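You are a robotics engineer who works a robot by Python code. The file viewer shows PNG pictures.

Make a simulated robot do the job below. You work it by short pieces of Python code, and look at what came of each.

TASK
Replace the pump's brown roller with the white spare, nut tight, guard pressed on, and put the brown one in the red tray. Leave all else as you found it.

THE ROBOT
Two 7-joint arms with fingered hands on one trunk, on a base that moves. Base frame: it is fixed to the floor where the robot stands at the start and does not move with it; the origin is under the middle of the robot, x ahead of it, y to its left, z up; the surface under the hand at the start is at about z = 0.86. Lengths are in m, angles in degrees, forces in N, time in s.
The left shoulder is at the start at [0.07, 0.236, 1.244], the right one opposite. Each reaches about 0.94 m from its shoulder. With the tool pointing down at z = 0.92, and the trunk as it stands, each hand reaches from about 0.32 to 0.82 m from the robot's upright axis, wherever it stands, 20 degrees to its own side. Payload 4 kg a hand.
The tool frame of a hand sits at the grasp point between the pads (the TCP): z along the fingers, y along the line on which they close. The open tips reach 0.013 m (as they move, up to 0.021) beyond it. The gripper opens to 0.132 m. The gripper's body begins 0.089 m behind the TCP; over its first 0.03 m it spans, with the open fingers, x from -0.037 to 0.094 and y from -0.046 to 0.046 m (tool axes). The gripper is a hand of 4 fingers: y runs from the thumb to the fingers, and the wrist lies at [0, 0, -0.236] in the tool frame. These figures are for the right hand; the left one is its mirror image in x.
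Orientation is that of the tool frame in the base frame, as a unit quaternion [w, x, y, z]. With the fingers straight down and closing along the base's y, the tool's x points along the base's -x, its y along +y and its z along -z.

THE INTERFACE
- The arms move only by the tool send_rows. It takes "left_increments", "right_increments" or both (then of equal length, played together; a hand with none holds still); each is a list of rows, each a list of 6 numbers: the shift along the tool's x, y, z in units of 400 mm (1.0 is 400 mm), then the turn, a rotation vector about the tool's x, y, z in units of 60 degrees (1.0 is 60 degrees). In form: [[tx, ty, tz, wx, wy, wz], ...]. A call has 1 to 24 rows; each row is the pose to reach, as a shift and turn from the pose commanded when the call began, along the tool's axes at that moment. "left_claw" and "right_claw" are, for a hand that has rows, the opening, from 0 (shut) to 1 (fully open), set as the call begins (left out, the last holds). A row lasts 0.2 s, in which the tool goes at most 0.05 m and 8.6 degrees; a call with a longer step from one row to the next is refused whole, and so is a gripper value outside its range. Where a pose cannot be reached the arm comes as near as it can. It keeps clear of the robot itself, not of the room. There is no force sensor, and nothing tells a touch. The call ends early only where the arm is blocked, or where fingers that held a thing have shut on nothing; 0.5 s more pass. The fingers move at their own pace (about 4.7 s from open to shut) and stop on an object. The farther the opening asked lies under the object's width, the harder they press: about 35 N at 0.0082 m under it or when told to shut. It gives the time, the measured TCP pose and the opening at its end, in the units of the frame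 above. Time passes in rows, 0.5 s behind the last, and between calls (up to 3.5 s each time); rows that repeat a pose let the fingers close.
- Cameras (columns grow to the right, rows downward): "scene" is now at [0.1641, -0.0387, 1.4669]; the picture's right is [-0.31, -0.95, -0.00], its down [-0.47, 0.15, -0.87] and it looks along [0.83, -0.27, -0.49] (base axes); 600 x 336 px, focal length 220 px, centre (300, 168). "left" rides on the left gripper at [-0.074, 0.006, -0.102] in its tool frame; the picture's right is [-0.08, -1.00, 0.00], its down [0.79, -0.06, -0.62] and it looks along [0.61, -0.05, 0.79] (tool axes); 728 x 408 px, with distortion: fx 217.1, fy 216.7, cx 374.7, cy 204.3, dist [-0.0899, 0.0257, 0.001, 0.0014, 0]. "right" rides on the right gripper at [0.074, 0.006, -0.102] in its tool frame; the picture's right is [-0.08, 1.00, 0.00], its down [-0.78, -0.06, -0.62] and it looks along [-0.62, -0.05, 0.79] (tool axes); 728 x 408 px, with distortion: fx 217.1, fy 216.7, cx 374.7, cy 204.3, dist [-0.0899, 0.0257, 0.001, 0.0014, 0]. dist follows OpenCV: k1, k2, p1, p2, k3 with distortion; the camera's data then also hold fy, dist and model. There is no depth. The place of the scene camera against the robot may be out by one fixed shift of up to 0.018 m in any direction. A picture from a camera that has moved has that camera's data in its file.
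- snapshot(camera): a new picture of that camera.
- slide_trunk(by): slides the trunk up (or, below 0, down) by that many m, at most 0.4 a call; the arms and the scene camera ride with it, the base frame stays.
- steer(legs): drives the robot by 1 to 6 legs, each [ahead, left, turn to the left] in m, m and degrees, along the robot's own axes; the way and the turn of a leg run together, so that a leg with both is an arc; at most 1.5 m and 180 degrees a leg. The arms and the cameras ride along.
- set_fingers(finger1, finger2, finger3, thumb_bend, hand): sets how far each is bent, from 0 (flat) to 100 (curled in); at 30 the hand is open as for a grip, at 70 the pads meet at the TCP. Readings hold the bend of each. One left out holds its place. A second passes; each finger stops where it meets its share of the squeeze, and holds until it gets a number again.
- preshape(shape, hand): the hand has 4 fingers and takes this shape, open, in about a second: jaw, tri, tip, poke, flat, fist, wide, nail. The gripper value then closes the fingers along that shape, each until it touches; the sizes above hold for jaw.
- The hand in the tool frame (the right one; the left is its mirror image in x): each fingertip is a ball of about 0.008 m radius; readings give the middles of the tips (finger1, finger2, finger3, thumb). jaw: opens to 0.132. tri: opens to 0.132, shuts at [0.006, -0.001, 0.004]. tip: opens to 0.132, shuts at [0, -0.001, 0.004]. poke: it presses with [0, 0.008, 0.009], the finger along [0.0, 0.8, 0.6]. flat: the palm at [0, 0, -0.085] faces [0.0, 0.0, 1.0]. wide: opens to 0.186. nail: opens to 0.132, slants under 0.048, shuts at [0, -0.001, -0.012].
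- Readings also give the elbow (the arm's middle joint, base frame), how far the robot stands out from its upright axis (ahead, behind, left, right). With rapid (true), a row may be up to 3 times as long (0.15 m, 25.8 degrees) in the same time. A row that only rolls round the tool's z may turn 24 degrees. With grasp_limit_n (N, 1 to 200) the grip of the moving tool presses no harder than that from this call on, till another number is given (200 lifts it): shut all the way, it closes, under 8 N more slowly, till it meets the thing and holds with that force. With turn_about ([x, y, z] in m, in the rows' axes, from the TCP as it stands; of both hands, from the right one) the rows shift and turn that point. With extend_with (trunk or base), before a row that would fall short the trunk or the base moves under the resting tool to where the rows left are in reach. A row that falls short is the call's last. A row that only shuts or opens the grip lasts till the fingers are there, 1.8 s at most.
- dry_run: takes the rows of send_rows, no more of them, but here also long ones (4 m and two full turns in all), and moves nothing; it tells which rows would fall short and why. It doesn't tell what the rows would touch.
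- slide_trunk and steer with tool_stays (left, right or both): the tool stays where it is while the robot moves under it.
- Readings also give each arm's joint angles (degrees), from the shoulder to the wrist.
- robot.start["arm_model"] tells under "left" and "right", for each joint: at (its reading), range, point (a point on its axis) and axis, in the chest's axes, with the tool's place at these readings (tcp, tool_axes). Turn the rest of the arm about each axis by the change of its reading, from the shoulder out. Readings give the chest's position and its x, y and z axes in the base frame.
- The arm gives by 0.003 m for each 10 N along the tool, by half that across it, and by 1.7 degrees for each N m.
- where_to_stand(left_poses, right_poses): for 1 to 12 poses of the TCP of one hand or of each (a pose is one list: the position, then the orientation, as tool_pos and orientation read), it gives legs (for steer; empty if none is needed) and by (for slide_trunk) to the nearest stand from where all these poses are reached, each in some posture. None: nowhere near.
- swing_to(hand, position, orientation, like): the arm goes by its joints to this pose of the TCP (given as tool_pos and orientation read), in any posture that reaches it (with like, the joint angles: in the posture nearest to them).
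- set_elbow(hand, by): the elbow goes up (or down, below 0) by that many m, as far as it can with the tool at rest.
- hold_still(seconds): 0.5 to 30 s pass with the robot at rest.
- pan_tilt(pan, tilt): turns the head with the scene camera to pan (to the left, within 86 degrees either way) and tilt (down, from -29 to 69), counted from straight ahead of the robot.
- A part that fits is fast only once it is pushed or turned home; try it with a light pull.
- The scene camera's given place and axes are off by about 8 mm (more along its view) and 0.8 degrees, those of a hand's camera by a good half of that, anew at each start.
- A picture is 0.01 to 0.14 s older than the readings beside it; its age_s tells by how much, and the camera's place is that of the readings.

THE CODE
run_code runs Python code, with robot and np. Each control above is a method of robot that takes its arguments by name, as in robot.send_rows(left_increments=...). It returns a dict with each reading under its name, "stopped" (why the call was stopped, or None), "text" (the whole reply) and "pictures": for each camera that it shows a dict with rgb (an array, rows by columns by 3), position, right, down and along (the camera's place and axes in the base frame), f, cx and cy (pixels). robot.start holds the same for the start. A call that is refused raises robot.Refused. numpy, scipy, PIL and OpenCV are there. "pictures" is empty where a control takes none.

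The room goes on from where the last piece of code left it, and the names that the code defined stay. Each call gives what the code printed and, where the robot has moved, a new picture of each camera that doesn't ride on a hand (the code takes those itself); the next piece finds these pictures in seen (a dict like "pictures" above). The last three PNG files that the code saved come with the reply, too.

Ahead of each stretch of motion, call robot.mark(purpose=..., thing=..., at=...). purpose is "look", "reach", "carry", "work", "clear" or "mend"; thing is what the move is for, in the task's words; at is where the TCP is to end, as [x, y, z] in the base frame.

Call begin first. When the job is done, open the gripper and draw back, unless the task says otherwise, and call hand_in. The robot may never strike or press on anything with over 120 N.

Request:
begin()

```text
The code runs in /workdir/runs/start0.
t: 0.0
left_tool_pos: [0.4837, -0.0475, 1.0982]
left_orientation: [-0.001, 0.0, 1.0, 0.001]
left_opening: 0.1319
left_shape: jaw
left_bend: [30.0, 30.0, 30.0, 30.0]
left_fingertips: [[-0.0226, 0.0738, 0.0047], [0.0, 0.0745, 0.005], [0.0224, 0.073, 0.005], [0.0, -0.0756, 0.0036]]
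left_joint angles: [120.0, 3.5, -98.7, 89.2, -83.7, 29.9, -94.9]
left_elbow: [0.3767, 0.2267, 1.4136]
right_tool_pos: [0.3832, -0.5268, 1.1371]
right_orientation: [-0.001, 0.0, 1.0, 0.0]
right_opening: 0.1319
right_shape: jaw
right_bend: [30.0, 30.0, 30.0, 30.0]
right_fingertips: [[0.0226, 0.0742, 0.0049], [-0.0005, 0.0738, 0.0052], [-0.0229, 0.0742, 0.0044], [0.0007, -0.0746, 0.0039]]
right_joint angles: [4.1, 131.0, -5.6, 106.9, -75.6, 38.6, 18.4]
right_elbow: [0.0837, -0.4999, 1.4704]
trunk travel left (down, up): [-0.723, 0.217]
robot x, y, heading: [0.0015, -0.002, 0.3]
stands out: [0.584, 0.288, 0.299, 0.615]
chest position: [0.0035, -0.002, 1.2437]
chest axes: [[1.0, 0.0, -0.0029], [0.0, 1.0, 0.0019], [0.0029, -0.0019, 1.0]]
head pan, tilt: [-18.1, 29.3]
at 0 s; pictures: scene
```

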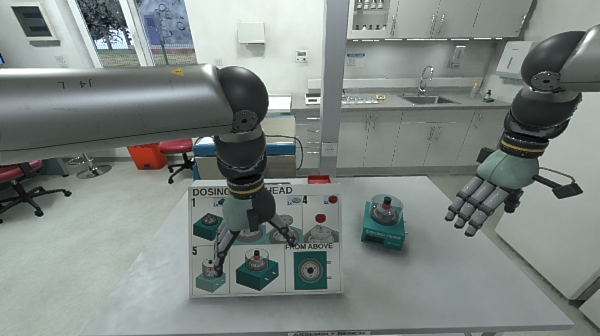

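```python
from PIL import Image
import cv2, json
def save(p,name,scale=1,crop=None):
    im=Image.fromarray(np.asarray(p['rgb']).astype(np.uint8))
    if crop: im=im.crop(crop)
    if scale!=1: im=im.resize((int(im.width*scale),int(im.height*scale)),Image.LANCZOS)
    im.save(name)
print(robot.start.keys())
P={}
for c in ['scene','left','right']:
    r=robot.snapshot(camera=c)
    P[c]=r['pictures'][c]
    print(c,{k:v for k,v in P[c].items() if k!='rgb'})
save(P['scene'],'s.png',4,(170,160,450,310))
save(P['left'],'l.png',2)
save(P['right'],'r.png',2)
print(robot.start['arm_model'])
```

```text
dict_keys(['stopped', 'text', 't', 'left_tool_pos', 'left_orientation', 'left_opening', 'left_shape', 'left_bend', 'left_fingertips', 'left_joint angles', 'left_elbow', 'right_tool_pos', 'right_orientation', 'right_opening', 'right_shape', 'right_bend', 'right_fingertips', 'right_joint angles', 'right_elbow', 'trunk travel left (down, up)', 'robot x, y, heading', 'stands out', 'chest position', 'chest axes', 'head pan, tilt', 'pictures', 'arm_model'])
scene {'position': array([ 0.1641, -0.0387,  1.4669]), 'right': array([-3.112e-01, -9.504e-01, -9.000e-04]), 'down': array([-0.4677,  0.154 , -0.8704]), 'along': array([ 0.8273, -0.2704, -0.4924]), 'f': 220.0, 'cx': 300.0, 'cy': 168.0, 'age_s': 0.093}
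left {'position': array([ 0.5572, -0.0412,  1.1986]), 'right': array([ 7.820e-02, -9.969e-01, -5.000e-04]), 'down': array([-0.7839, -0.0618,  0.6179]), 'along': array([-0.616 , -0.0479, -0.7863]), 'f': 217.1, 'cx': 374.7, 'cy': 204.3, 'fy': 216.7, 'dist': array([-0.0899,  0.0257,  0.001 ,  0.0014,  0.    ]), 'model': 'radial', 'age_s': 0.111}
right {'position': array([ 0.3103, -0.5223,  1.2384]), 'right': array([7.610e-02, 9.971e-01, 5.000e-04]), 'down': array([ 0.7864, -0.0603,  0.6148]), 'along': array([ 0.6131, -0.0463, -0.7887]), 'f': 217.1, 'cx': 374.7, 'cy': 204.3, 'fy': 216.7, 'dist': array([-0.0899,  0.0257,  0.001 ,  0.0014,  0.    ]), 'model': 'radial', 'age_s': 0.09}
{'left': {'at': [119.99, 3.49, -98.72, 89.23, -83.67, 29.92, -94.88], 'range': [[-66.0, 170.0], [-23.0, 147.0], [-147.0, 147.0], [2.0, 144.0], [-84.0, 84.0], [-115.0, 115.0], [-172.0, 172.0]], 'point': [[0.0664, 0.1646, 0.0002], [0.0664, 0.2379, 0.0], [0.1563, 0.2443, 0.0523], [0.3702, 0.2284, 0.1711], [0.4364, -0.0454, 0.161], [0.4757, -0.0423, 0.0931], [0.476, -0.0424, 0.0381]], 'axis': [[0.0, -1.0, 0.0019], [-0.5024, 0.0017, 0.8646], [-0.863, -0.0619, -0.5013], [0.4886, 0.1497, -0.8596], [-0.8612, -0.0751, -0.5026], [-0.0851, 0.9964, -0.0031], [-0.0047, 0.0027, 1.0]], 'slides': [False, False, False, False, False, False, False], 'tcp': [0.4768, -0.0429, -0.1432], 'tool_axes': [[-1.0, 0.0, -0.0047], [0.0, 1.0, -0.0027], [0.0047, -0.0027, -1.0]]}, 'right': {'at': [4.06, 130.96, -5.58, 106.89, -75.62, 38.59, 18.4], 'range': [[-66.0, 170.0], [-23.0, 147.0], [-147.0, 147.0], [2.0, 144.0], [-84.0, 84.0], [-115.0, 115.0], [-172.0, 172.0]], 'point': [[0.0664, -0.1599, 0.0008], [0.0664, -0.2331, 0.0009], [0.0614, -0.3117, 0.0692], [0.0809, -0.497, 0.2285], [0.3601, -0.476, 0.1949], [0.3758, -0.5226, 0.1338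], [0.376, -0.5227, 0.0788]], 'axis': [[0.0, -1.0, 0.0019], [-0.9973, -0.0001, -0.0738], [-0.0484, -0.754, 0.6551], [0.0416, 0.6538, 0.7555], [0.2437, -0.74, 0.6269], [0.9489, 0.3155, 0.0035], [0.0046, -0.0028, -1.0]], 'slides': [False, False, False, False, False, False, False], 'tcp': [0.3769, -0.5232, -0.1026], 'tool_axes': [[-1.0, 0.0002, -0.0046], [0.0002, 1.0, -0.0028], [0.0046, -0.0028, -1.0]]}}
at 0 s; pictures: s.png, l.png, r.png
```

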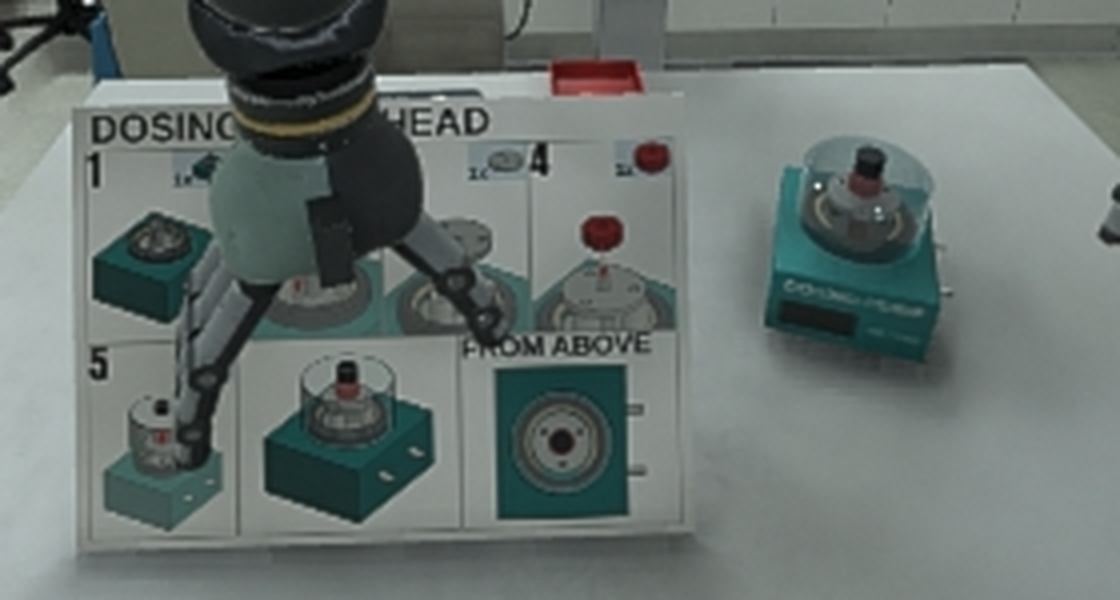

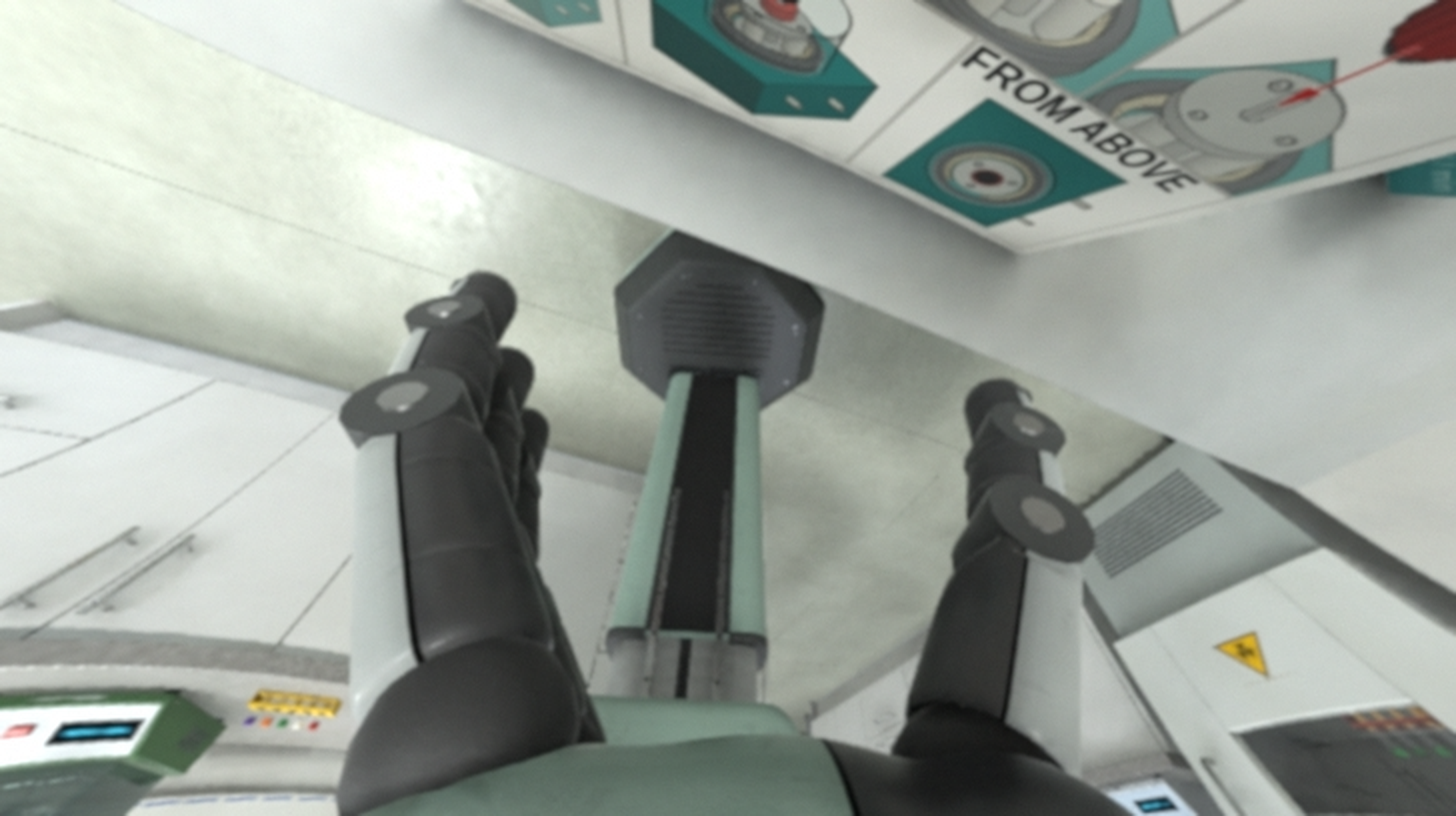

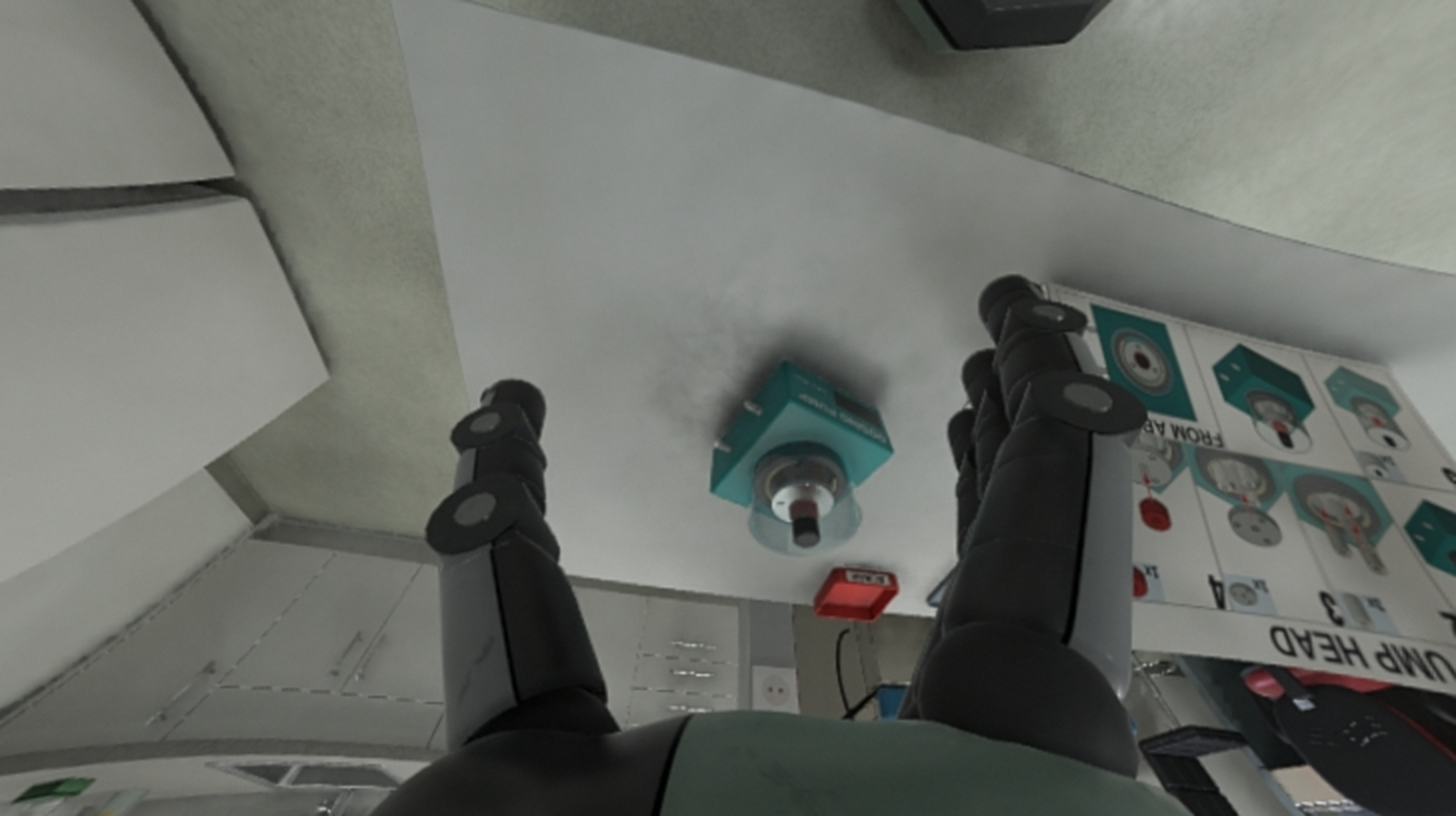

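```python
from scipy.spatial.transform import Rotation as Rot
def ray(p,u,v):
    if 'dist' in p:
        K=np.array([[p['f'],0,p['cx']],[0,p['fy'],p['cy']],[0,0,1]])
        xy=cv2.undistortPointsIter(np.array([[[u,v]]],dtype=np.float64),K,np.array(p['dist']),None,None,(cv2.TERM_CRITERIA_COUNT|cv2.TERM_CRITERIA_EPS,100,1e-9))[0,0]
    else:
        xy=[(u-p['cx'])/p['f'],(v-p['cy'])/p['f']]
    d=xy[0]*np.array(p['right'])+xy[1]*np.array(p['down'])+np.array(p['along'])
    return np.array(p['position']),d/np.linalg.norm(d)
def onz(p,u,v,z):
    o,d=ray(p,u,v); return o+d*(z-o[2])/d[2]
def proj(p,X):
    X=np.atleast_2d(X)-np.array(p['position'])
    c=np.stack([X@p['right'],X@p['down'],X@p['along']],1)
    if 'dist' in p:
        K=np.array([[p['f'],0,p['cx']],[0,p['fy'],p['cy']],[0,0,1]])
        return cv2.projectPoints(c,np.zeros(3),np.zeros(3),K,np.array(p['dist']))[0][:,0]
    return np.stack([p['cx']+p['f']*c[:,0]/c[:,2],p['cy']+p['f']*c[:,1]/c[:,2]],1)
def tri(obs):
    A=np.zeros((3,3));b=np.zeros(3);rs=[]
    for p,u,v in obs:
        o,d=ray(p,u,v);M=np.eye(3)-np.outer(d,d);A+=M;b+=M@o;rs.append((o,M))
    X=np.linalg.solve(A,b)
    return X,[round(float(np.linalg.norm(M@(X-o))),4) for o,M in rs]
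np.set_printoptions(precision=4,suppress=True)
S,Lc,Rc=P['scene'],P['left'],P['right']
def sc(x,y): return (170+x/4-.5,160+y/4-.5)
print('knob top',tri([(S,*sc(870,153)),(Rc,806/2,538/2)]))
print('pump front right bottom',tri([(S,*sc(922,360)),(Rc,785/2,361/2)]))
print('pump front right top',tri([(S,*sc(939,320)),(Rc,791/2,397/2)]))
print('card BR',tri([(S,*sc(693,533)),(Rc,1045/2,283/2),(Lc,1020/2,253/2)]))
print('card BL',tri([(S,*sc(78,552)),(Rc,1388/2,362/2)]))
print('tray',tri([(S,*sc(640,62)),(Rc,814/2,615/2)]))
for n,(u,v) in dict(tFR=(427,176),tFL=(194,180),tNR=(576,330),tNL=(80,335)).items(): print(n,onz(S,u,v,0.86))
save(Rc,'r.png',6,(330,160,500,320))
save(Rc,'r2.png',5,(520,130,728,350))
save(S,'s.png',2.5)
```

```text
knob top (array([ 0.6337, -0.4981,  1.0153]), [0.0033, 0.0033])
pump front right bottom (array([ 0.5342, -0.5046,  0.8784]), [0.0001, 0.0001])
pump front right top (array([ 0.5326, -0.5029,  0.9328]), [0.0042, 0.0042])
card BR (array([ 0.4706, -0.2622,  0.8663]), [0.0011, 0.0031, 0.0025])
card BL (array([0.5901, 0.1415, 0.863 ]), [0.0003, 0.0003])
tray (array([ 1.0093, -0.4697,  0.8973]), [0.0008, 0.0008])
tFR [ 0.8937 -0.9798  0.86  ]
tFL [1.2348 0.1817 0.86  ]
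tNR [ 0.2136 -0.7605  0.86  ]
tNL [0.5768 0.381  0.86  ]
at 0 s; pictures: r.png, r2.png, s.png
```

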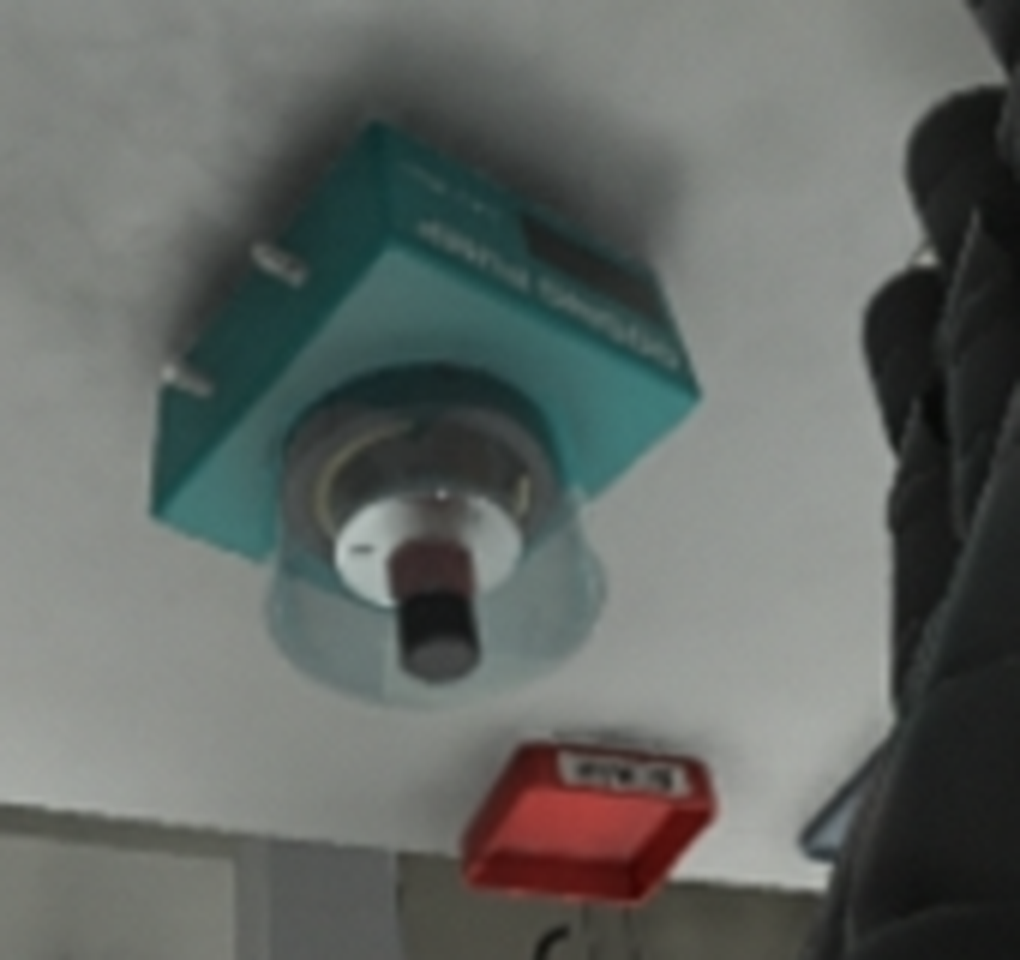

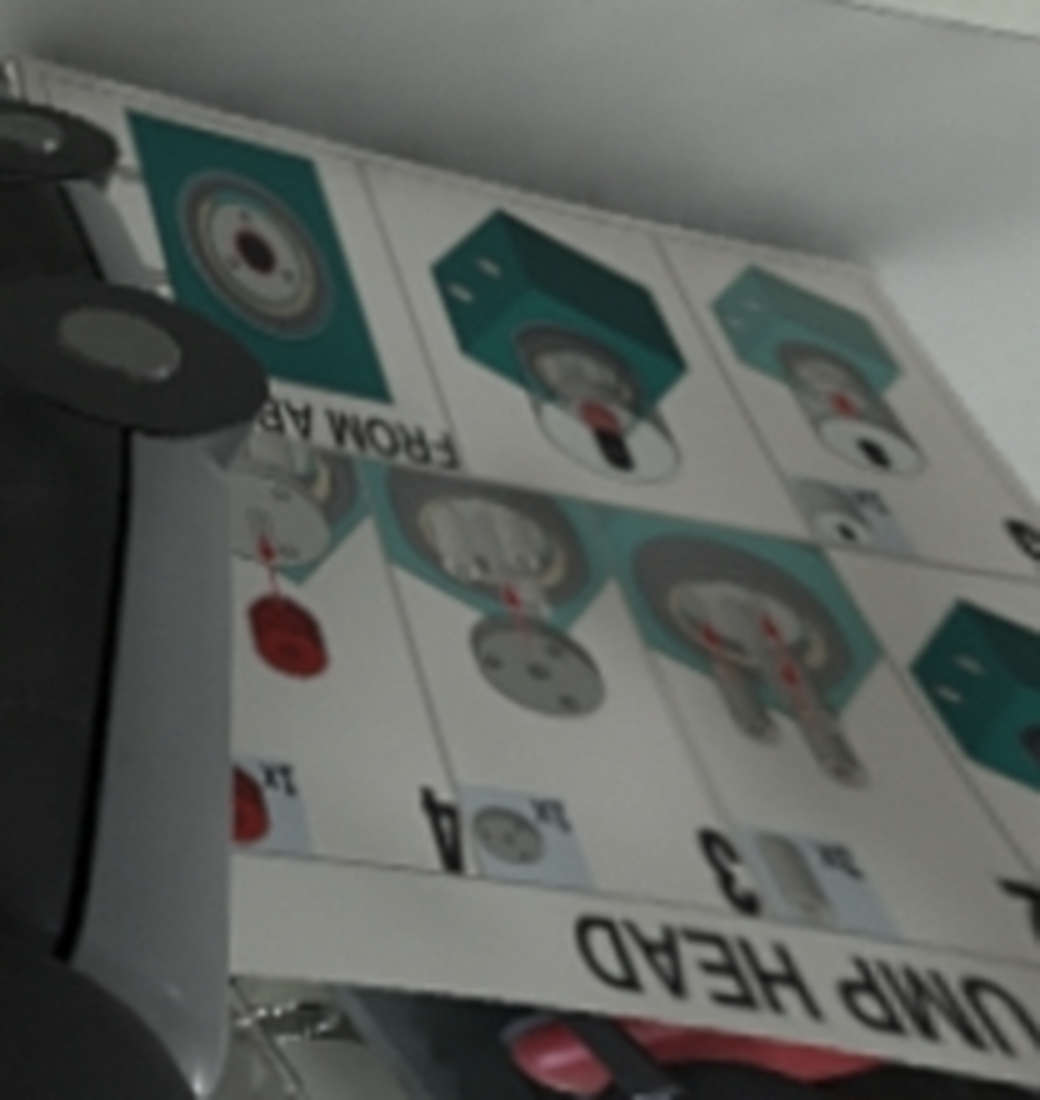

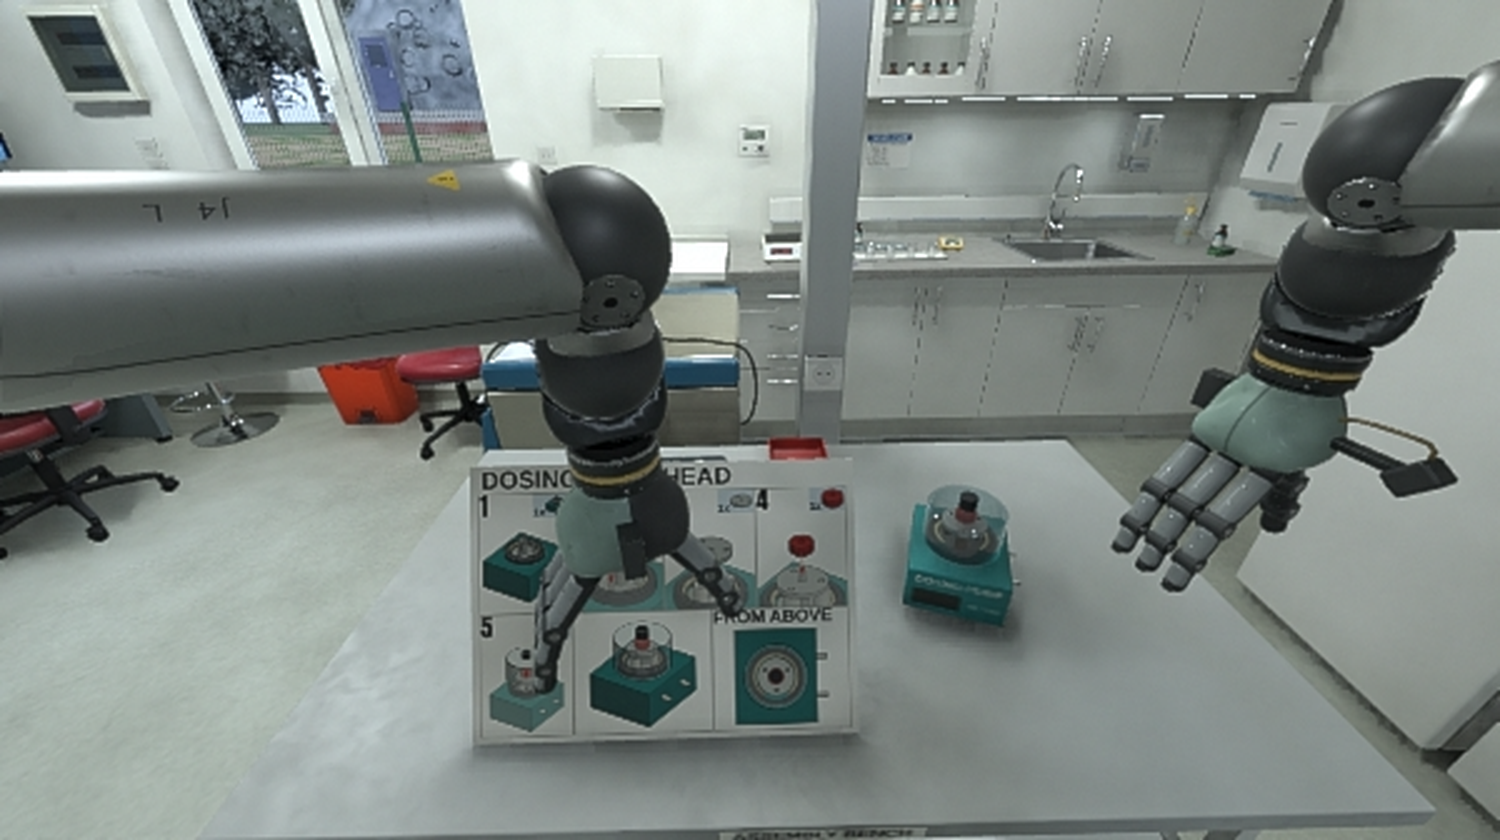

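```python
robot.mark(purpose='look',thing='room under the bench',at=[0.3832,-0.5268,1.1371])
r=robot.pan_tilt(pan=-30,tilt=58)
S2=robot.snapshot(camera='scene')['pictures']['scene']
save(S2,'s.png',2.5)
print(S2['position'])
```

```text
[ 0.127  -0.0448  1.4161]
at 1 s; pictures: scene, s.png
```

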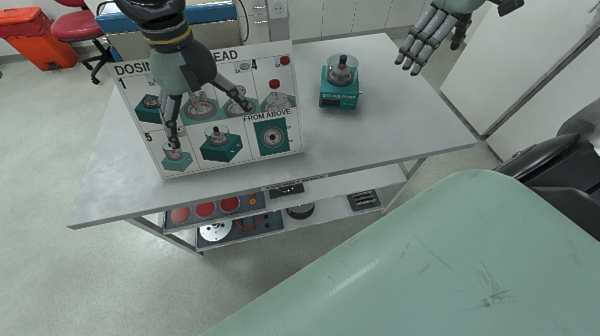

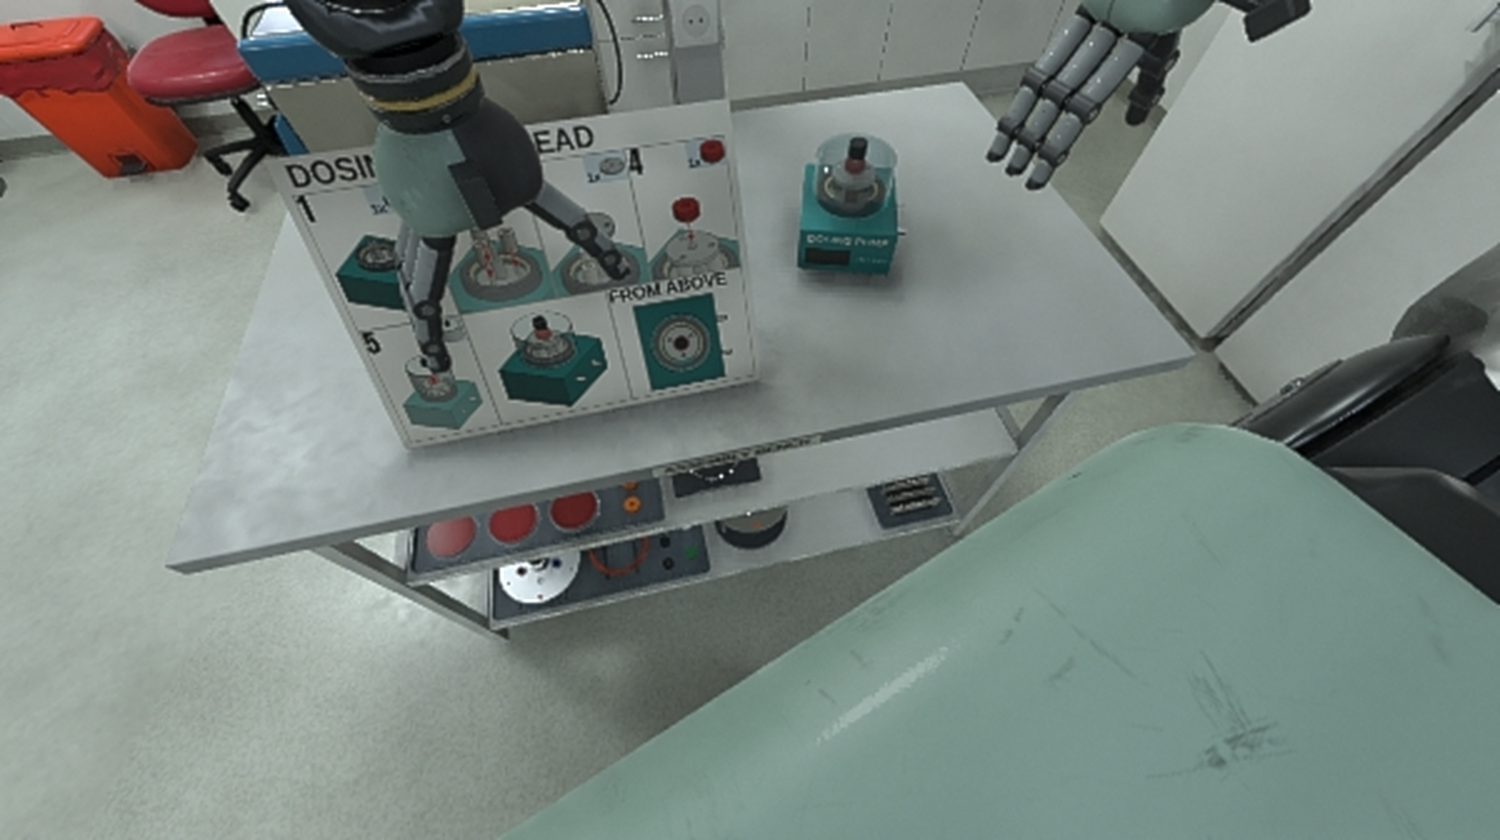

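```python
th=np.radians(-17.6); na=np.array([np.cos(th),np.sin(th),0]); nb=np.array([-np.sin(th),np.cos(th),0])
def ab(X): return np.array([X@na,X@nb,X[2]])
for n,(u,v,z) in dict(legL=(507,638,0),legR=(957,535,0),NL=(166,566,.86),NR=(1195,353,.86),FR=(963,83,.86),cBL=(409,448,.863),cBR=(760,379,.863),pumpR=(888,274,.87),pumpL=(798,266,.87)).items():
    X=onz(S2,u/2.5-.5,v/2.5-.5,z);print(n,X,ab(X))
X,e=tri([(S2,729/2.5-.5,99/2.5-.5),(S,*sc(685,93))]);print(X,e,ab(X))
# card top: assume same b as bottom corner
for p,(u,v),b in [(S2,(729/2.5-.5,99/2.5-.5),-0.107),(S,sc(685,93),-.107),(S,sc(72,108),.313),(S2,(269/2.5-.5,157/2.5-.5),.313)]:
    o,d=ray(p,u,v);X=o+d*(b-o@nb)/(d@nb);print(X,ab(X))
# '4' label
X,e=tri([(S,*sc(538,160)),(Rc,520+442/5-.5,130+828/5-.5),(S2,636/2.5-.5,161/2.5-.5)]);print('4',X,e,ab(X))
X,e=tri([(S,*sc(478,121)),(Rc,520+603/5-.5,130+948/5-.5),(S2,584/2.5-.5,134/2.5-.5)]);print('D',X,e,ab(X))
for n,(u,v) in dict(a=(518,790),b=(716,805),c=(645,903),d=(463,885),blue=(800,850)).items():
    X=onz(Rc,330+u/6-.5,160+v/6-.5,0.89);print(n,X,ab(X))
for z in (0.1,0.2,0.3): print(onz(Lc,677/2,231/2,z),onz(Lc,615/2,290/2,z),onz(Lc,823/2,292/2,z),onz(Rc,1068/2,44/2,z),onz(Rc,955/2,50/2,z))
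```

```text
legL [0.65   0.3406 0.    ] [0.5166 0.5212 0.    ]
legR [ 0.3029 -0.7843  0.    ] [ 0.5259 -0.656   0.    ]
NL [0.5755 0.3882 0.86  ] [0.4311 0.544  0.86  ]
NR [ 0.2306 -0.7658  0.86  ] [ 0.4514 -0.6602  0.86  ]
FR [ 0.8892 -0.9566  0.86  ] [ 1.1368 -0.643   0.86  ]
cBL [0.5909 0.1421 0.863 ] [0.5203 0.3141 0.863 ]
cBR [ 0.4737 -0.2574  0.863 ] [ 0.5294 -0.1021  0.863 ]
pumpR [ 0.5367 -0.5028  0.87  ] [ 0.6636 -0.317   0.87  ]
pumpL [ 0.6134 -0.402   0.87  ] [ 0.7063 -0.1977  0.87  ]
[ 0.6323 -0.3128  1.117 ] [0.0024, 0.0024] [ 0.6973 -0.107   1.117 ]
[ 0.6439 -0.3165  1.1096] [ 0.7095 -0.107   1.1096]
[ 0.6234 -0.31    1.1242] [ 0.688  -0.107   1.1242]
[0.7281 0.0974 1.1304] [0.6646 0.313  1.1304]
[0.7319 0.0962 1.1283] [0.6685 0.313  1.1283]
4 [ 0.6259 -0.2007  1.0876] [0.0016, 0.0019, 0.0007] [ 0.6573 -0.0021  1.0876]
D [ 0.6505 -0.1637  1.1126] [0.0021, 0.0027, 0.0023] [0.6695 0.0407 1.1126]
a [ 0.9238 -0.4441  0.89  ] [ 1.0148 -0.144   0.89  ]
b [ 0.9497 -0.3404  0.89  ] [ 1.0082 -0.0373  0.89  ]
c [ 1.0555 -0.3654  0.89  ] [ 1.1165 -0.0291  0.89  ]
d [ 1.0224 -0.4698  0.89  ] [ 1.1166 -0.1387  0.89  ]
blue [ 1.0036 -0.2866  0.89  ] [1.0433 0.0303 0.89  ]
[0.2397 0.114  0.1   ] [0.0729 0.2836 0.1   ] [ 0.1085 -0.2732  0.1   ] [0.2733 0.1514 0.1   ] [ 0.271 -0.086  0.1  ]
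[0.2686 0.0999 0.2   ] [0.117  0.2541 0.2   ] [ 0.1493 -0.2521  0.2   ] [0.2765 0.0922 0.2   ] [ 0.2744 -0.1243  0.2   ]
[0.2975 0.0858 0.3   ] [0.1611 0.2245 0.3   ] [ 0.1902 -0.231   0.3   ] [0.2798 0.033  0.3   ] [ 0.2779 -0.1626  0.3   ]
at 1 s; pictures: none, as the robot has not moved
```

```python
for u,v in [(1100,222),(1205,350),(1255,400)]:
    print(ab(onz(S2,u/2.5,v/2.5,0)))
X,e=tri([(S,823/2.5,372/2.5),(Rc,775/2,690/2)]);print('socket',ab(X),e)
from scipy.optimize import least_squares
AM=robot.start['arm_model']
def q2R(q): return Rot.from_quat([q[1],q[2],q[3],q[0]]).as_matrix()
def R2q(R):
    q=Rot.from_matrix(R).as_quat(); return [float(q[3]),float(q[0]),float(q[1]),float(q[2])]
def fk(h,q):
    m=AM[h];R=np.eye(3);t=np.zeros(3);pts=[]
    for i in range(7):
        p=np.array(m['point'][i]);a=np.array(m['axis'][i]);a=a/np.linalg.norm(a)
        pts.append(R@p+t)
        Ri=Rot.from_rotvec(a*np.radians(q[i]-m['at'][i])).as_matrix()
        t=R@(p-Ri@p)+t;R=R@Ri
    return R@np.array(m['tcp'])+t,R@np.array(m['tool_axes']).T,np.array(pts)
def ik(h,p,R,q0,cp,cR,w=2e-5):
    pl=cR.T@(np.array(p)-cp);Rl=cR.T@R;rg=np.array(AM[h]['range'])
    def f(q):
        a,b,_=fk(h,q);return np.r_[a-pl,0.3*Rot.from_matrix(b@Rl.T).as_rotvec(),w*(q-np.array(q0))]
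    s=least_squares(f,np.clip(q0,rg[:,0]+.1,rg[:,1]-.1),bounds=(rg[:,0],rg[:,1]))
    return s.x,np.linalg.norm(s.fun[:6]),fk(h,s.x)[2]@cR.T+cp
def Rz(d): return Rot.from_euler('z',d,degrees=True).as_matrix()
def Ry(d): return Rot.from_euler('y',d,degrees=True).as_matrix()
def Rx(d): return Rot.from_euler('x',d,degrees=True).as_matrix()
RD=np.diag([-1.,1,-1])
def W(a,b,z): return a*na+b*nb+np.array([0,0,z])
for zc in (1.244,1.30,1.35):
  cp=W(.19,-.13,zc);cR=Rz(-17.3)
  for tilt in (15,25,35,45):
    q,e,pts=ik('left',W(1.0,.1,.89),Rz(-17.3)@Ry(-tilt)@Rz(-90)@RD,robot.start['left_joint angles'],cp,cR)
    print(zc,tilt,q.round(),round(e,4),[ab(x).round(3) for x in pts[3:6]])
```

```text
[ 1.5934 -1.7256  0.    ]
[ 0.9399 -1.7154  0.    ]
[ 0.7313 -1.7395  0.    ]
socket [ 1.2898 -0.1603  0.9537] [0.0008, 0.0008]
1.244 15 [ 110.    6. -147.   74.  -38.    6. -172.] 0.1727 [array([0.59 , 0.13 , 1.339]), array([0.781, 0.001, 1.177]), array([0.823, 0.012, 1.111])]
1.244 25 [ 110.    6. -147.   77.  -40.   -5. -172.] 0.1542 [array([0.591, 0.128, 1.337]), array([ 0.768, -0.007,  1.163]), array([0.805, 0.005, 1.095])]
1.244 35 [ 108.    6. -147.   80.  -41.  -16. -172.] 0.1374 [array([0.593, 0.127, 1.33 ]), array([ 0.755, -0.011,  1.145]), array([0.789, 0.001, 1.075])]
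1.244 45 [ 106.    6. -147.   81.  -42.  -27. -172.] 0.1228 [array([0.596, 0.127, 1.318]), array([ 0.745, -0.012,  1.124]), array([0.774, 0.   , 1.052])]
1.3 15 [ 104.    5. -147.   70.  -38.    3. -172.] 0.1771 [array([0.598, 0.126, 1.359]), array([0.783, 0.001, 1.187]), array([0.821, 0.011, 1.119])]
1.3 25 [ 103.    5. -147.   73.  -39.   -8. -172.] 0.1592 [array([0.599, 0.123, 1.355]), array([ 0.769, -0.008,  1.172]), array([0.803, 0.003, 1.102])]
1.3 35 [ 102.    5. -147.   75.  -40.  -19. -172.] 0.1432 [array([0.601, 0.121, 1.346]), array([ 0.757, -0.013,  1.154]), array([ 0.787, -0.001,  1.082])]
1.3 45 [ 100.    5. -147.   77.  -41.  -30. -172.] 0.1296 [array([0.602, 0.121, 1.333]), array([ 0.746, -0.015,  1.132]), array([ 0.771, -0.003,  1.059])]
1.35 15 [  98.    5. -147.   66.  -37.    1. -172.] 0.1829 [array([0.603, 0.122, 1.375]), array([0.783, 0.001, 1.195]), array([0.818, 0.011, 1.126])]
1.35 25 [  97.    4. -147.   69.  -38.  -10. -172.] 0.1657 [array([0.603, 0.118, 1.37 ]), array([ 0.769, -0.008,  1.181]), array([0.8  , 0.002, 1.11 ])]
1.35 35 [  96.    4. -147.   71.  -39.  -20. -172.] 0.1505 [array([0.604, 0.116, 1.361]), array([ 0.757, -0.014,  1.162]), array([ 0.784, -0.003,  1.09 ])]
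1.35 45 [  94.    4. -147.   71.  -40.  -31. -172.] 0.1379 [array([0.604, 0.114, 1.346]), array([ 0.745, -0.017,  1.141]), array([ 0.768, -0.005,  1.066])]
at 1 s; pictures: none, as the robot has not moved
```

```python
for zc in (1.244,1.30,1.35):
  cp=W(.20,-.13,zc);cR=Rz(-17.3)
  for tilt in (0,15,25,35):
    q,e,pts=ik('left',W(1.02,.1,.89),Rz(-17.3)@Ry(-tilt)@Rz(90)@RD,robot.start['left_joint angles'],cp,cR)
    print(zc,tilt,q.round(),round(e,4),[ab(x).round(3) for x in pts[3:6]])
cp=W(.20,-.13,1.30)
for h in ('left','right'):
  for yaw in range(-180,180,45):
    q,e,pts=ik(h,W(.755,-.2825,.97),Rz(-17.3)@Rz(yaw)@RD,robot.start[h+'_joint angles'][:6]+[0],cp,cR)
    print(h,yaw,q.round(),round(e,4),[ab(x).round(3) for x in pts[3:6]])
```

```text
1.244 0 [  91.    0. -147.   19.  -51.   49.  -48.] 0.0676 [array([0.613, 0.096, 1.223]), array([0.889, 0.065, 1.173]), array([0.936, 0.108, 1.127])]
1.244 15 [  88.   -0. -147.   16.  -44.   43.  -45.] 0.0144 [array([0.612, 0.091, 1.209]), array([0.888, 0.064, 1.162]), array([0.941, 0.102, 1.117])]
1.244 25 [  88.   11. -109.   29.  -55.    6.  -65.] 0.0 [array([0.611, 0.145, 1.22 ]), array([0.884, 0.092, 1.173]), array([0.92 , 0.099, 1.104])]
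1.244 35 [  86.   23. -104.   54.  -46.  -12.  -60.] 0.0 [array([0.594, 0.22 , 1.216]), array([0.847, 0.113, 1.151]), array([0.884, 0.099, 1.084])]
1.3 0 [  85.    0. -147.   17.  -46.   46.  -46.] 0.0725 [array([0.61 , 0.095, 1.247]), array([0.882, 0.069, 1.18 ]), array([0.93 , 0.108, 1.132])]
1.3 15 [  83.   -0. -147.   15.  -40.   40.  -42.] 0.021 [array([0.607, 0.091, 1.233]), array([0.88 , 0.069, 1.165]), array([0.933, 0.102, 1.119])]
1.3 25 [  82.    5. -119.   20.  -47.   14.  -61.] 0.0001 [array([0.608, 0.115, 1.239]), array([0.88 , 0.083, 1.17 ]), array([0.92 , 0.099, 1.104])]
1.3 35 [  80.   21. -104.   48.  -40.  -12.  -63.] 0.0 [array([0.594, 0.205, 1.238]), array([0.846, 0.114, 1.151]), array([0.884, 0.099, 1.084])]
1.35 0 [  81.    0. -147.   16.  -42.   44.  -44.] 0.0799 [array([0.604, 0.095, 1.27 ]), array([0.873, 0.073, 1.187]), array([0.921, 0.109, 1.137])]
1.35 15 [  78.   -0. -147.   13.  -35.   36.  -41.] 0.0304 [array([0.6  , 0.092, 1.255]), array([0.868, 0.074, 1.17 ]), array([0.922, 0.104, 1.121])]
1.35 25 [  77.    0. -147.   14.  -29.   29.  -38.] 0.0003 [array([0.598, 0.094, 1.247]), array([0.863, 0.076, 1.153]), array([0.92 , 0.1  , 1.104])]
1.35 35 [  75.   17. -104.   39.  -36.  -10.  -67.] 0.0 [array([0.592, 0.182, 1.254]), array([0.844, 0.112, 1.15 ]), array([0.884, 0.099, 1.084])]
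left -180 [  96.  -23. -110.   43.  -78.   20.   68.] 0.0054 [array([ 0.574, -0.053,  1.322]), array([ 0.726, -0.286,  1.28 ]), array([ 0.751, -0.277,  1.206])]
left -135 [  96.  -23. -110.   43.  -78.   20.  112.] 0.0054 [array([ 0.574, -0.053,  1.322]), array([ 0.726, -0.286,  1.28 ]), array([ 0.751, -0.277,  1.206])]
left -90 [  96.  -23. -110.   43.  -78.   19.  157.] 0.0055 [array([ 0.574, -0.053,  1.321]), array([ 0.726, -0.286,  1.28 ]), array([ 0.751, -0.277,  1.206])]
left -45 [  96.  -23. -111.   44.  -77.   21. -157.] 0.0055 [array([ 0.574, -0.053,  1.324]), array([ 0.724, -0.287,  1.28 ]), array([ 0.751, -0.277,  1.206])]
left 0 [  96.  -23. -111.   44.  -77.   21. -112.] 0.0054 [array([ 0.574, -0.053,  1.324]), array([ 0.725, -0.287,  1.28 ]), array([ 0.751, -0.277,  1.206])]
left 45 [  96.  -23. -111.   44.  -77.   21.  -67.] 0.0054 [array([ 0.574, -0.053,  1.324]), array([ 0.725, -0.287,  1.28 ]), array([ 0.751, -0.277,  1.206])]
left 90 [  96.  -23. -111.   43.  -77.   20.  -22.] 0.0054 [array([ 0.574, -0.053,  1.323]), array([ 0.725, -0.287,  1.28 ]), array([ 0.751, -0.277,  1.206])]
left 135 [  96.  -23. -110.   43.  -77.   20.   23.] 0.0054 [array([ 0.574, -0.053,  1.323]), array([ 0.726, -0.286,  1.28 ]), array([ 0.751, -0.277,  1.206])]
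right -180 [ -66.  147.   53.  104.  -58.   13. -111.] 0.0406 [array([ 0.554, -0.529,  1.409]), array([ 0.706, -0.321,  1.294]), array([ 0.726, -0.322,  1.218])]
right -135 [-66. 147.  53.  87. -66.  29. 172.] 0.1267 [array([ 0.554, -0.529,  1.409]), array([ 0.767, -0.365,  1.323]), array([ 0.792, -0.381,  1.25 ])]
right -90 [-66. 147.  53. 104. -58.  13. 159.] 0.0406 [array([ 0.554, -0.529,  1.409]), array([ 0.706, -0.321,  1.294]), array([ 0.726, -0.322,  1.218])]
right -45 [-66. 147.  53. 104. -58.  13. 114.] 0.0405 [array([ 0.554, -0.529,  1.409]), array([ 0.706, -0.321,  1.294]), array([ 0.726, -0.322,  1.218])]
right 0 [-66. 147.  53. 104. -58.  13.  69.] 0.0405 [array([ 0.554, -0.529,  1.409]), array([ 0.706, -0.321,  1.294]), array([ 0.726, -0.322,  1.218])]
right 45 [-66. 147.  53. 104. -58.  13.  24.] 0.0405 [array([ 0.554, -0.529,  1.409]), array([ 0.706, -0.321,  1.294]), array([ 0.726, -0.322,  1.218])]
right 90 [-66. 147.  53. 104. -58.  13. -21.] 0.0405 [array([ 0.554, -0.529,  1.409]), array([ 0.706, -0.321,  1.294]), array([ 0.726, -0.322,  1.218])]
right 135 [-66. 147.  53. 104. -58.  13. -66.] 0.0405 [array([ 0.554, -0.529,  1.409]), array([ 0.706, -0.321,  1.294]), array([ 0.726, -0.322,  1.218])]
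at 1 s; pictures: none, as the robot has not moved
```

```python
goal=W(.18,-.11,0);print(goal)
robot.mark(purpose='reach',thing='pump',at=list(goal+Rz(-48)@np.array([0.3832,-0.5268,1.2])))
r=robot.slide_trunk(by=0.07)
r=robot.steer(legs=[[float(goal[0]),float(goal[1]),0],[0,0,-48]])
print(r['text'])
r=robot.pan_tilt(pan=24,tilt=36)
S3=robot.snapshot(camera='scene')['pictures']['scene']
save(S3,'s.png',2.5)
```

```text
[ 0.1383 -0.1593  0.    ]
t: 6.7
left_tool_pos: [0.428, -0.5499, 1.1671]
left_orientation: [-0.001, 0.406, 0.914, 0.001]
left_opening: 0.1319
left_shape: jaw
left_bend: [30.0, 30.0, 30.0, 30.0]
left_fingertips: [[-0.0226, 0.0738, 0.0047], [0.0, 0.0745, 0.005], [0.0224, 0.073, 0.005], [0.0, -0.0756, 0.0036]]
left_joint angles: [120.1, 3.4, -98.7, 89.1, -83.8, 30.1, -95.0]
left_elbow: [0.5543, -0.2852, 1.4841]
right_tool_pos: [0.0038, -0.7979, 1.2069]
right_orientation: [0.0, 0.407, 0.913, 0.002]
right_opening: 0.1319
right_shape: jaw
right_bend: [30.0, 30.0, 30.0, 30.0]
right_fingertips: [[0.0226, 0.0742, 0.0049], [-0.0005, 0.0738, 0.0052], [-0.0229, 0.0742, 0.0044], [0.0007, -0.0746, 0.0039]]
right_joint angles: [3.9, 131.1, -5.5, 106.8, -75.6, 38.8, 18.3]
right_elbow: [-0.176, -0.5561, 1.5415]
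trunk travel left (down, up): [-0.792, 0.148]
robot x, y, heading: [0.1331, -0.1614, -48.2]
stands out: [0.584, 0.288, 0.3, 0.614]
chest position: [0.1406, -0.1646, 1.3126]
chest axes: [[0.6684, -0.7438, -0.0031], [0.7438, 0.6684, 0.0014], [0.0011, -0.0033, 1.0]]
head pan, tilt: [-30.0, 57.9]
at 8 s; pictures: scene, s.png
```

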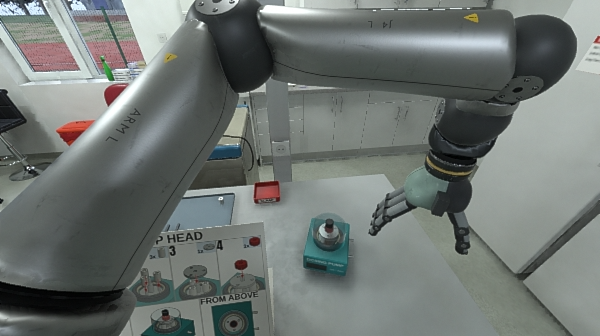

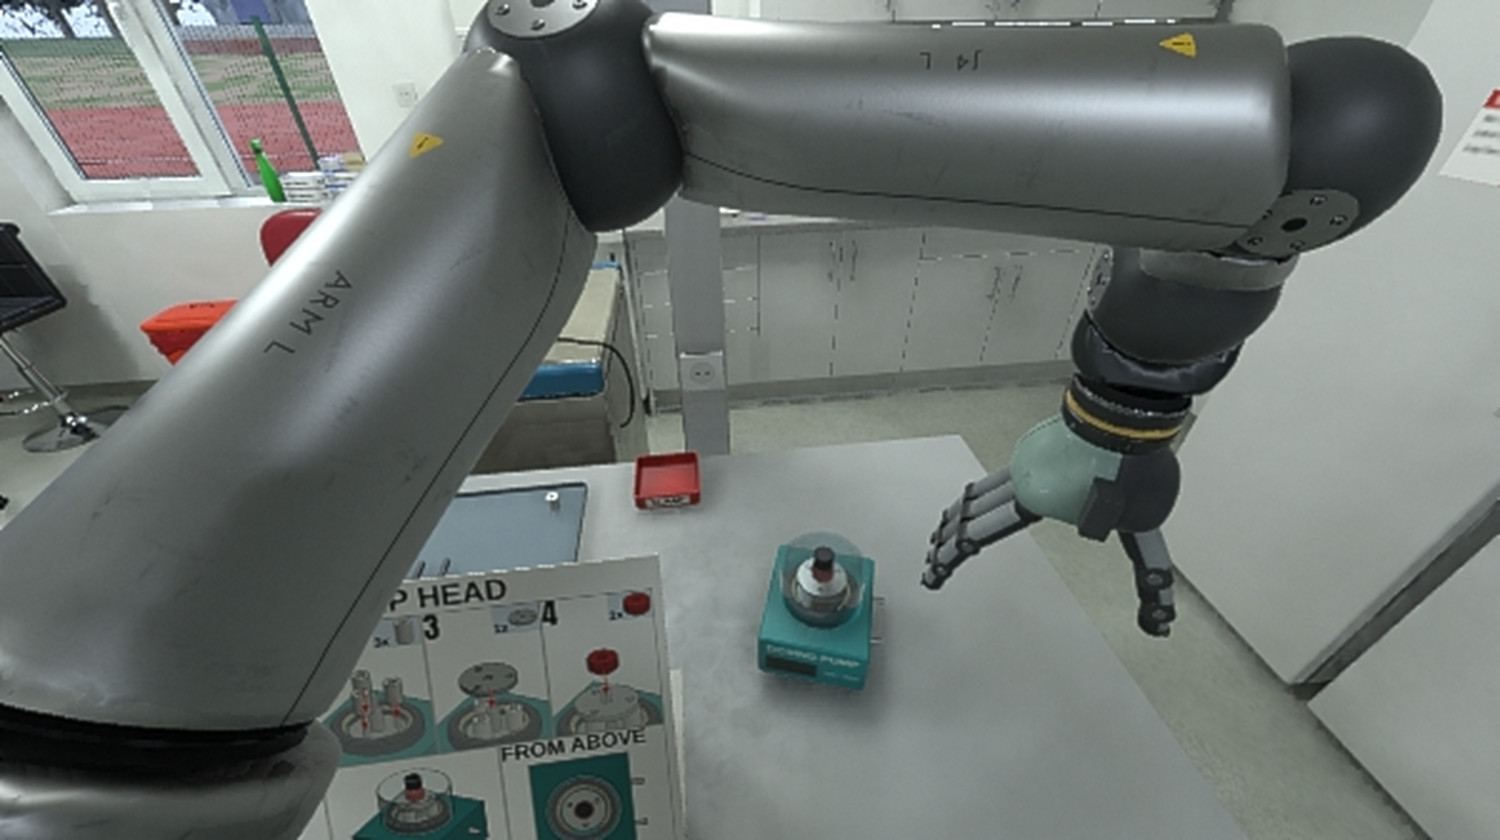

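```python
save(S3,'s.png',7,(160,170,370,290))
for n,(u,v,z) in dict(spare=(552,496,.895),tray=(668,474,.89),matFR=(587,483,.865),knob=(823,553,1.015)).items():
    X=onz(S3,u/2.5-.5,v/2.5-.5,z);print(n,X,ab(X))
print(tri([(S,*sc(870,153)),(Rc,330+441/6-.5,160+660/6-.5),(S3,823/2.5-.5,553/2.5-.5)]))
L3=robot.snapshot(camera='left')['pictures']['left'];save(L3,'l.png',2)
R3=robot.snapshot(camera='right')['pictures']['right'];save(R3,'r.png',2)
```

```text
spare [ 1.0034 -0.2138  0.895 ] [1.0211 0.0996 0.895 ]
tray [ 0.9832 -0.4038  0.89  ] [ 1.0592 -0.0876  0.89  ]
matFR [ 1.0467 -0.273   0.865 ] [1.0803 0.0563 0.865 ]
knob [ 0.6341 -0.4984  1.015 ] [ 0.7551 -0.2834  1.015 ]
(array([ 0.6337, -0.498 ,  1.0158]), [0.0029, 0.0028, 0.0001])
at 8 s; pictures: s.png, l.png, r.png
```

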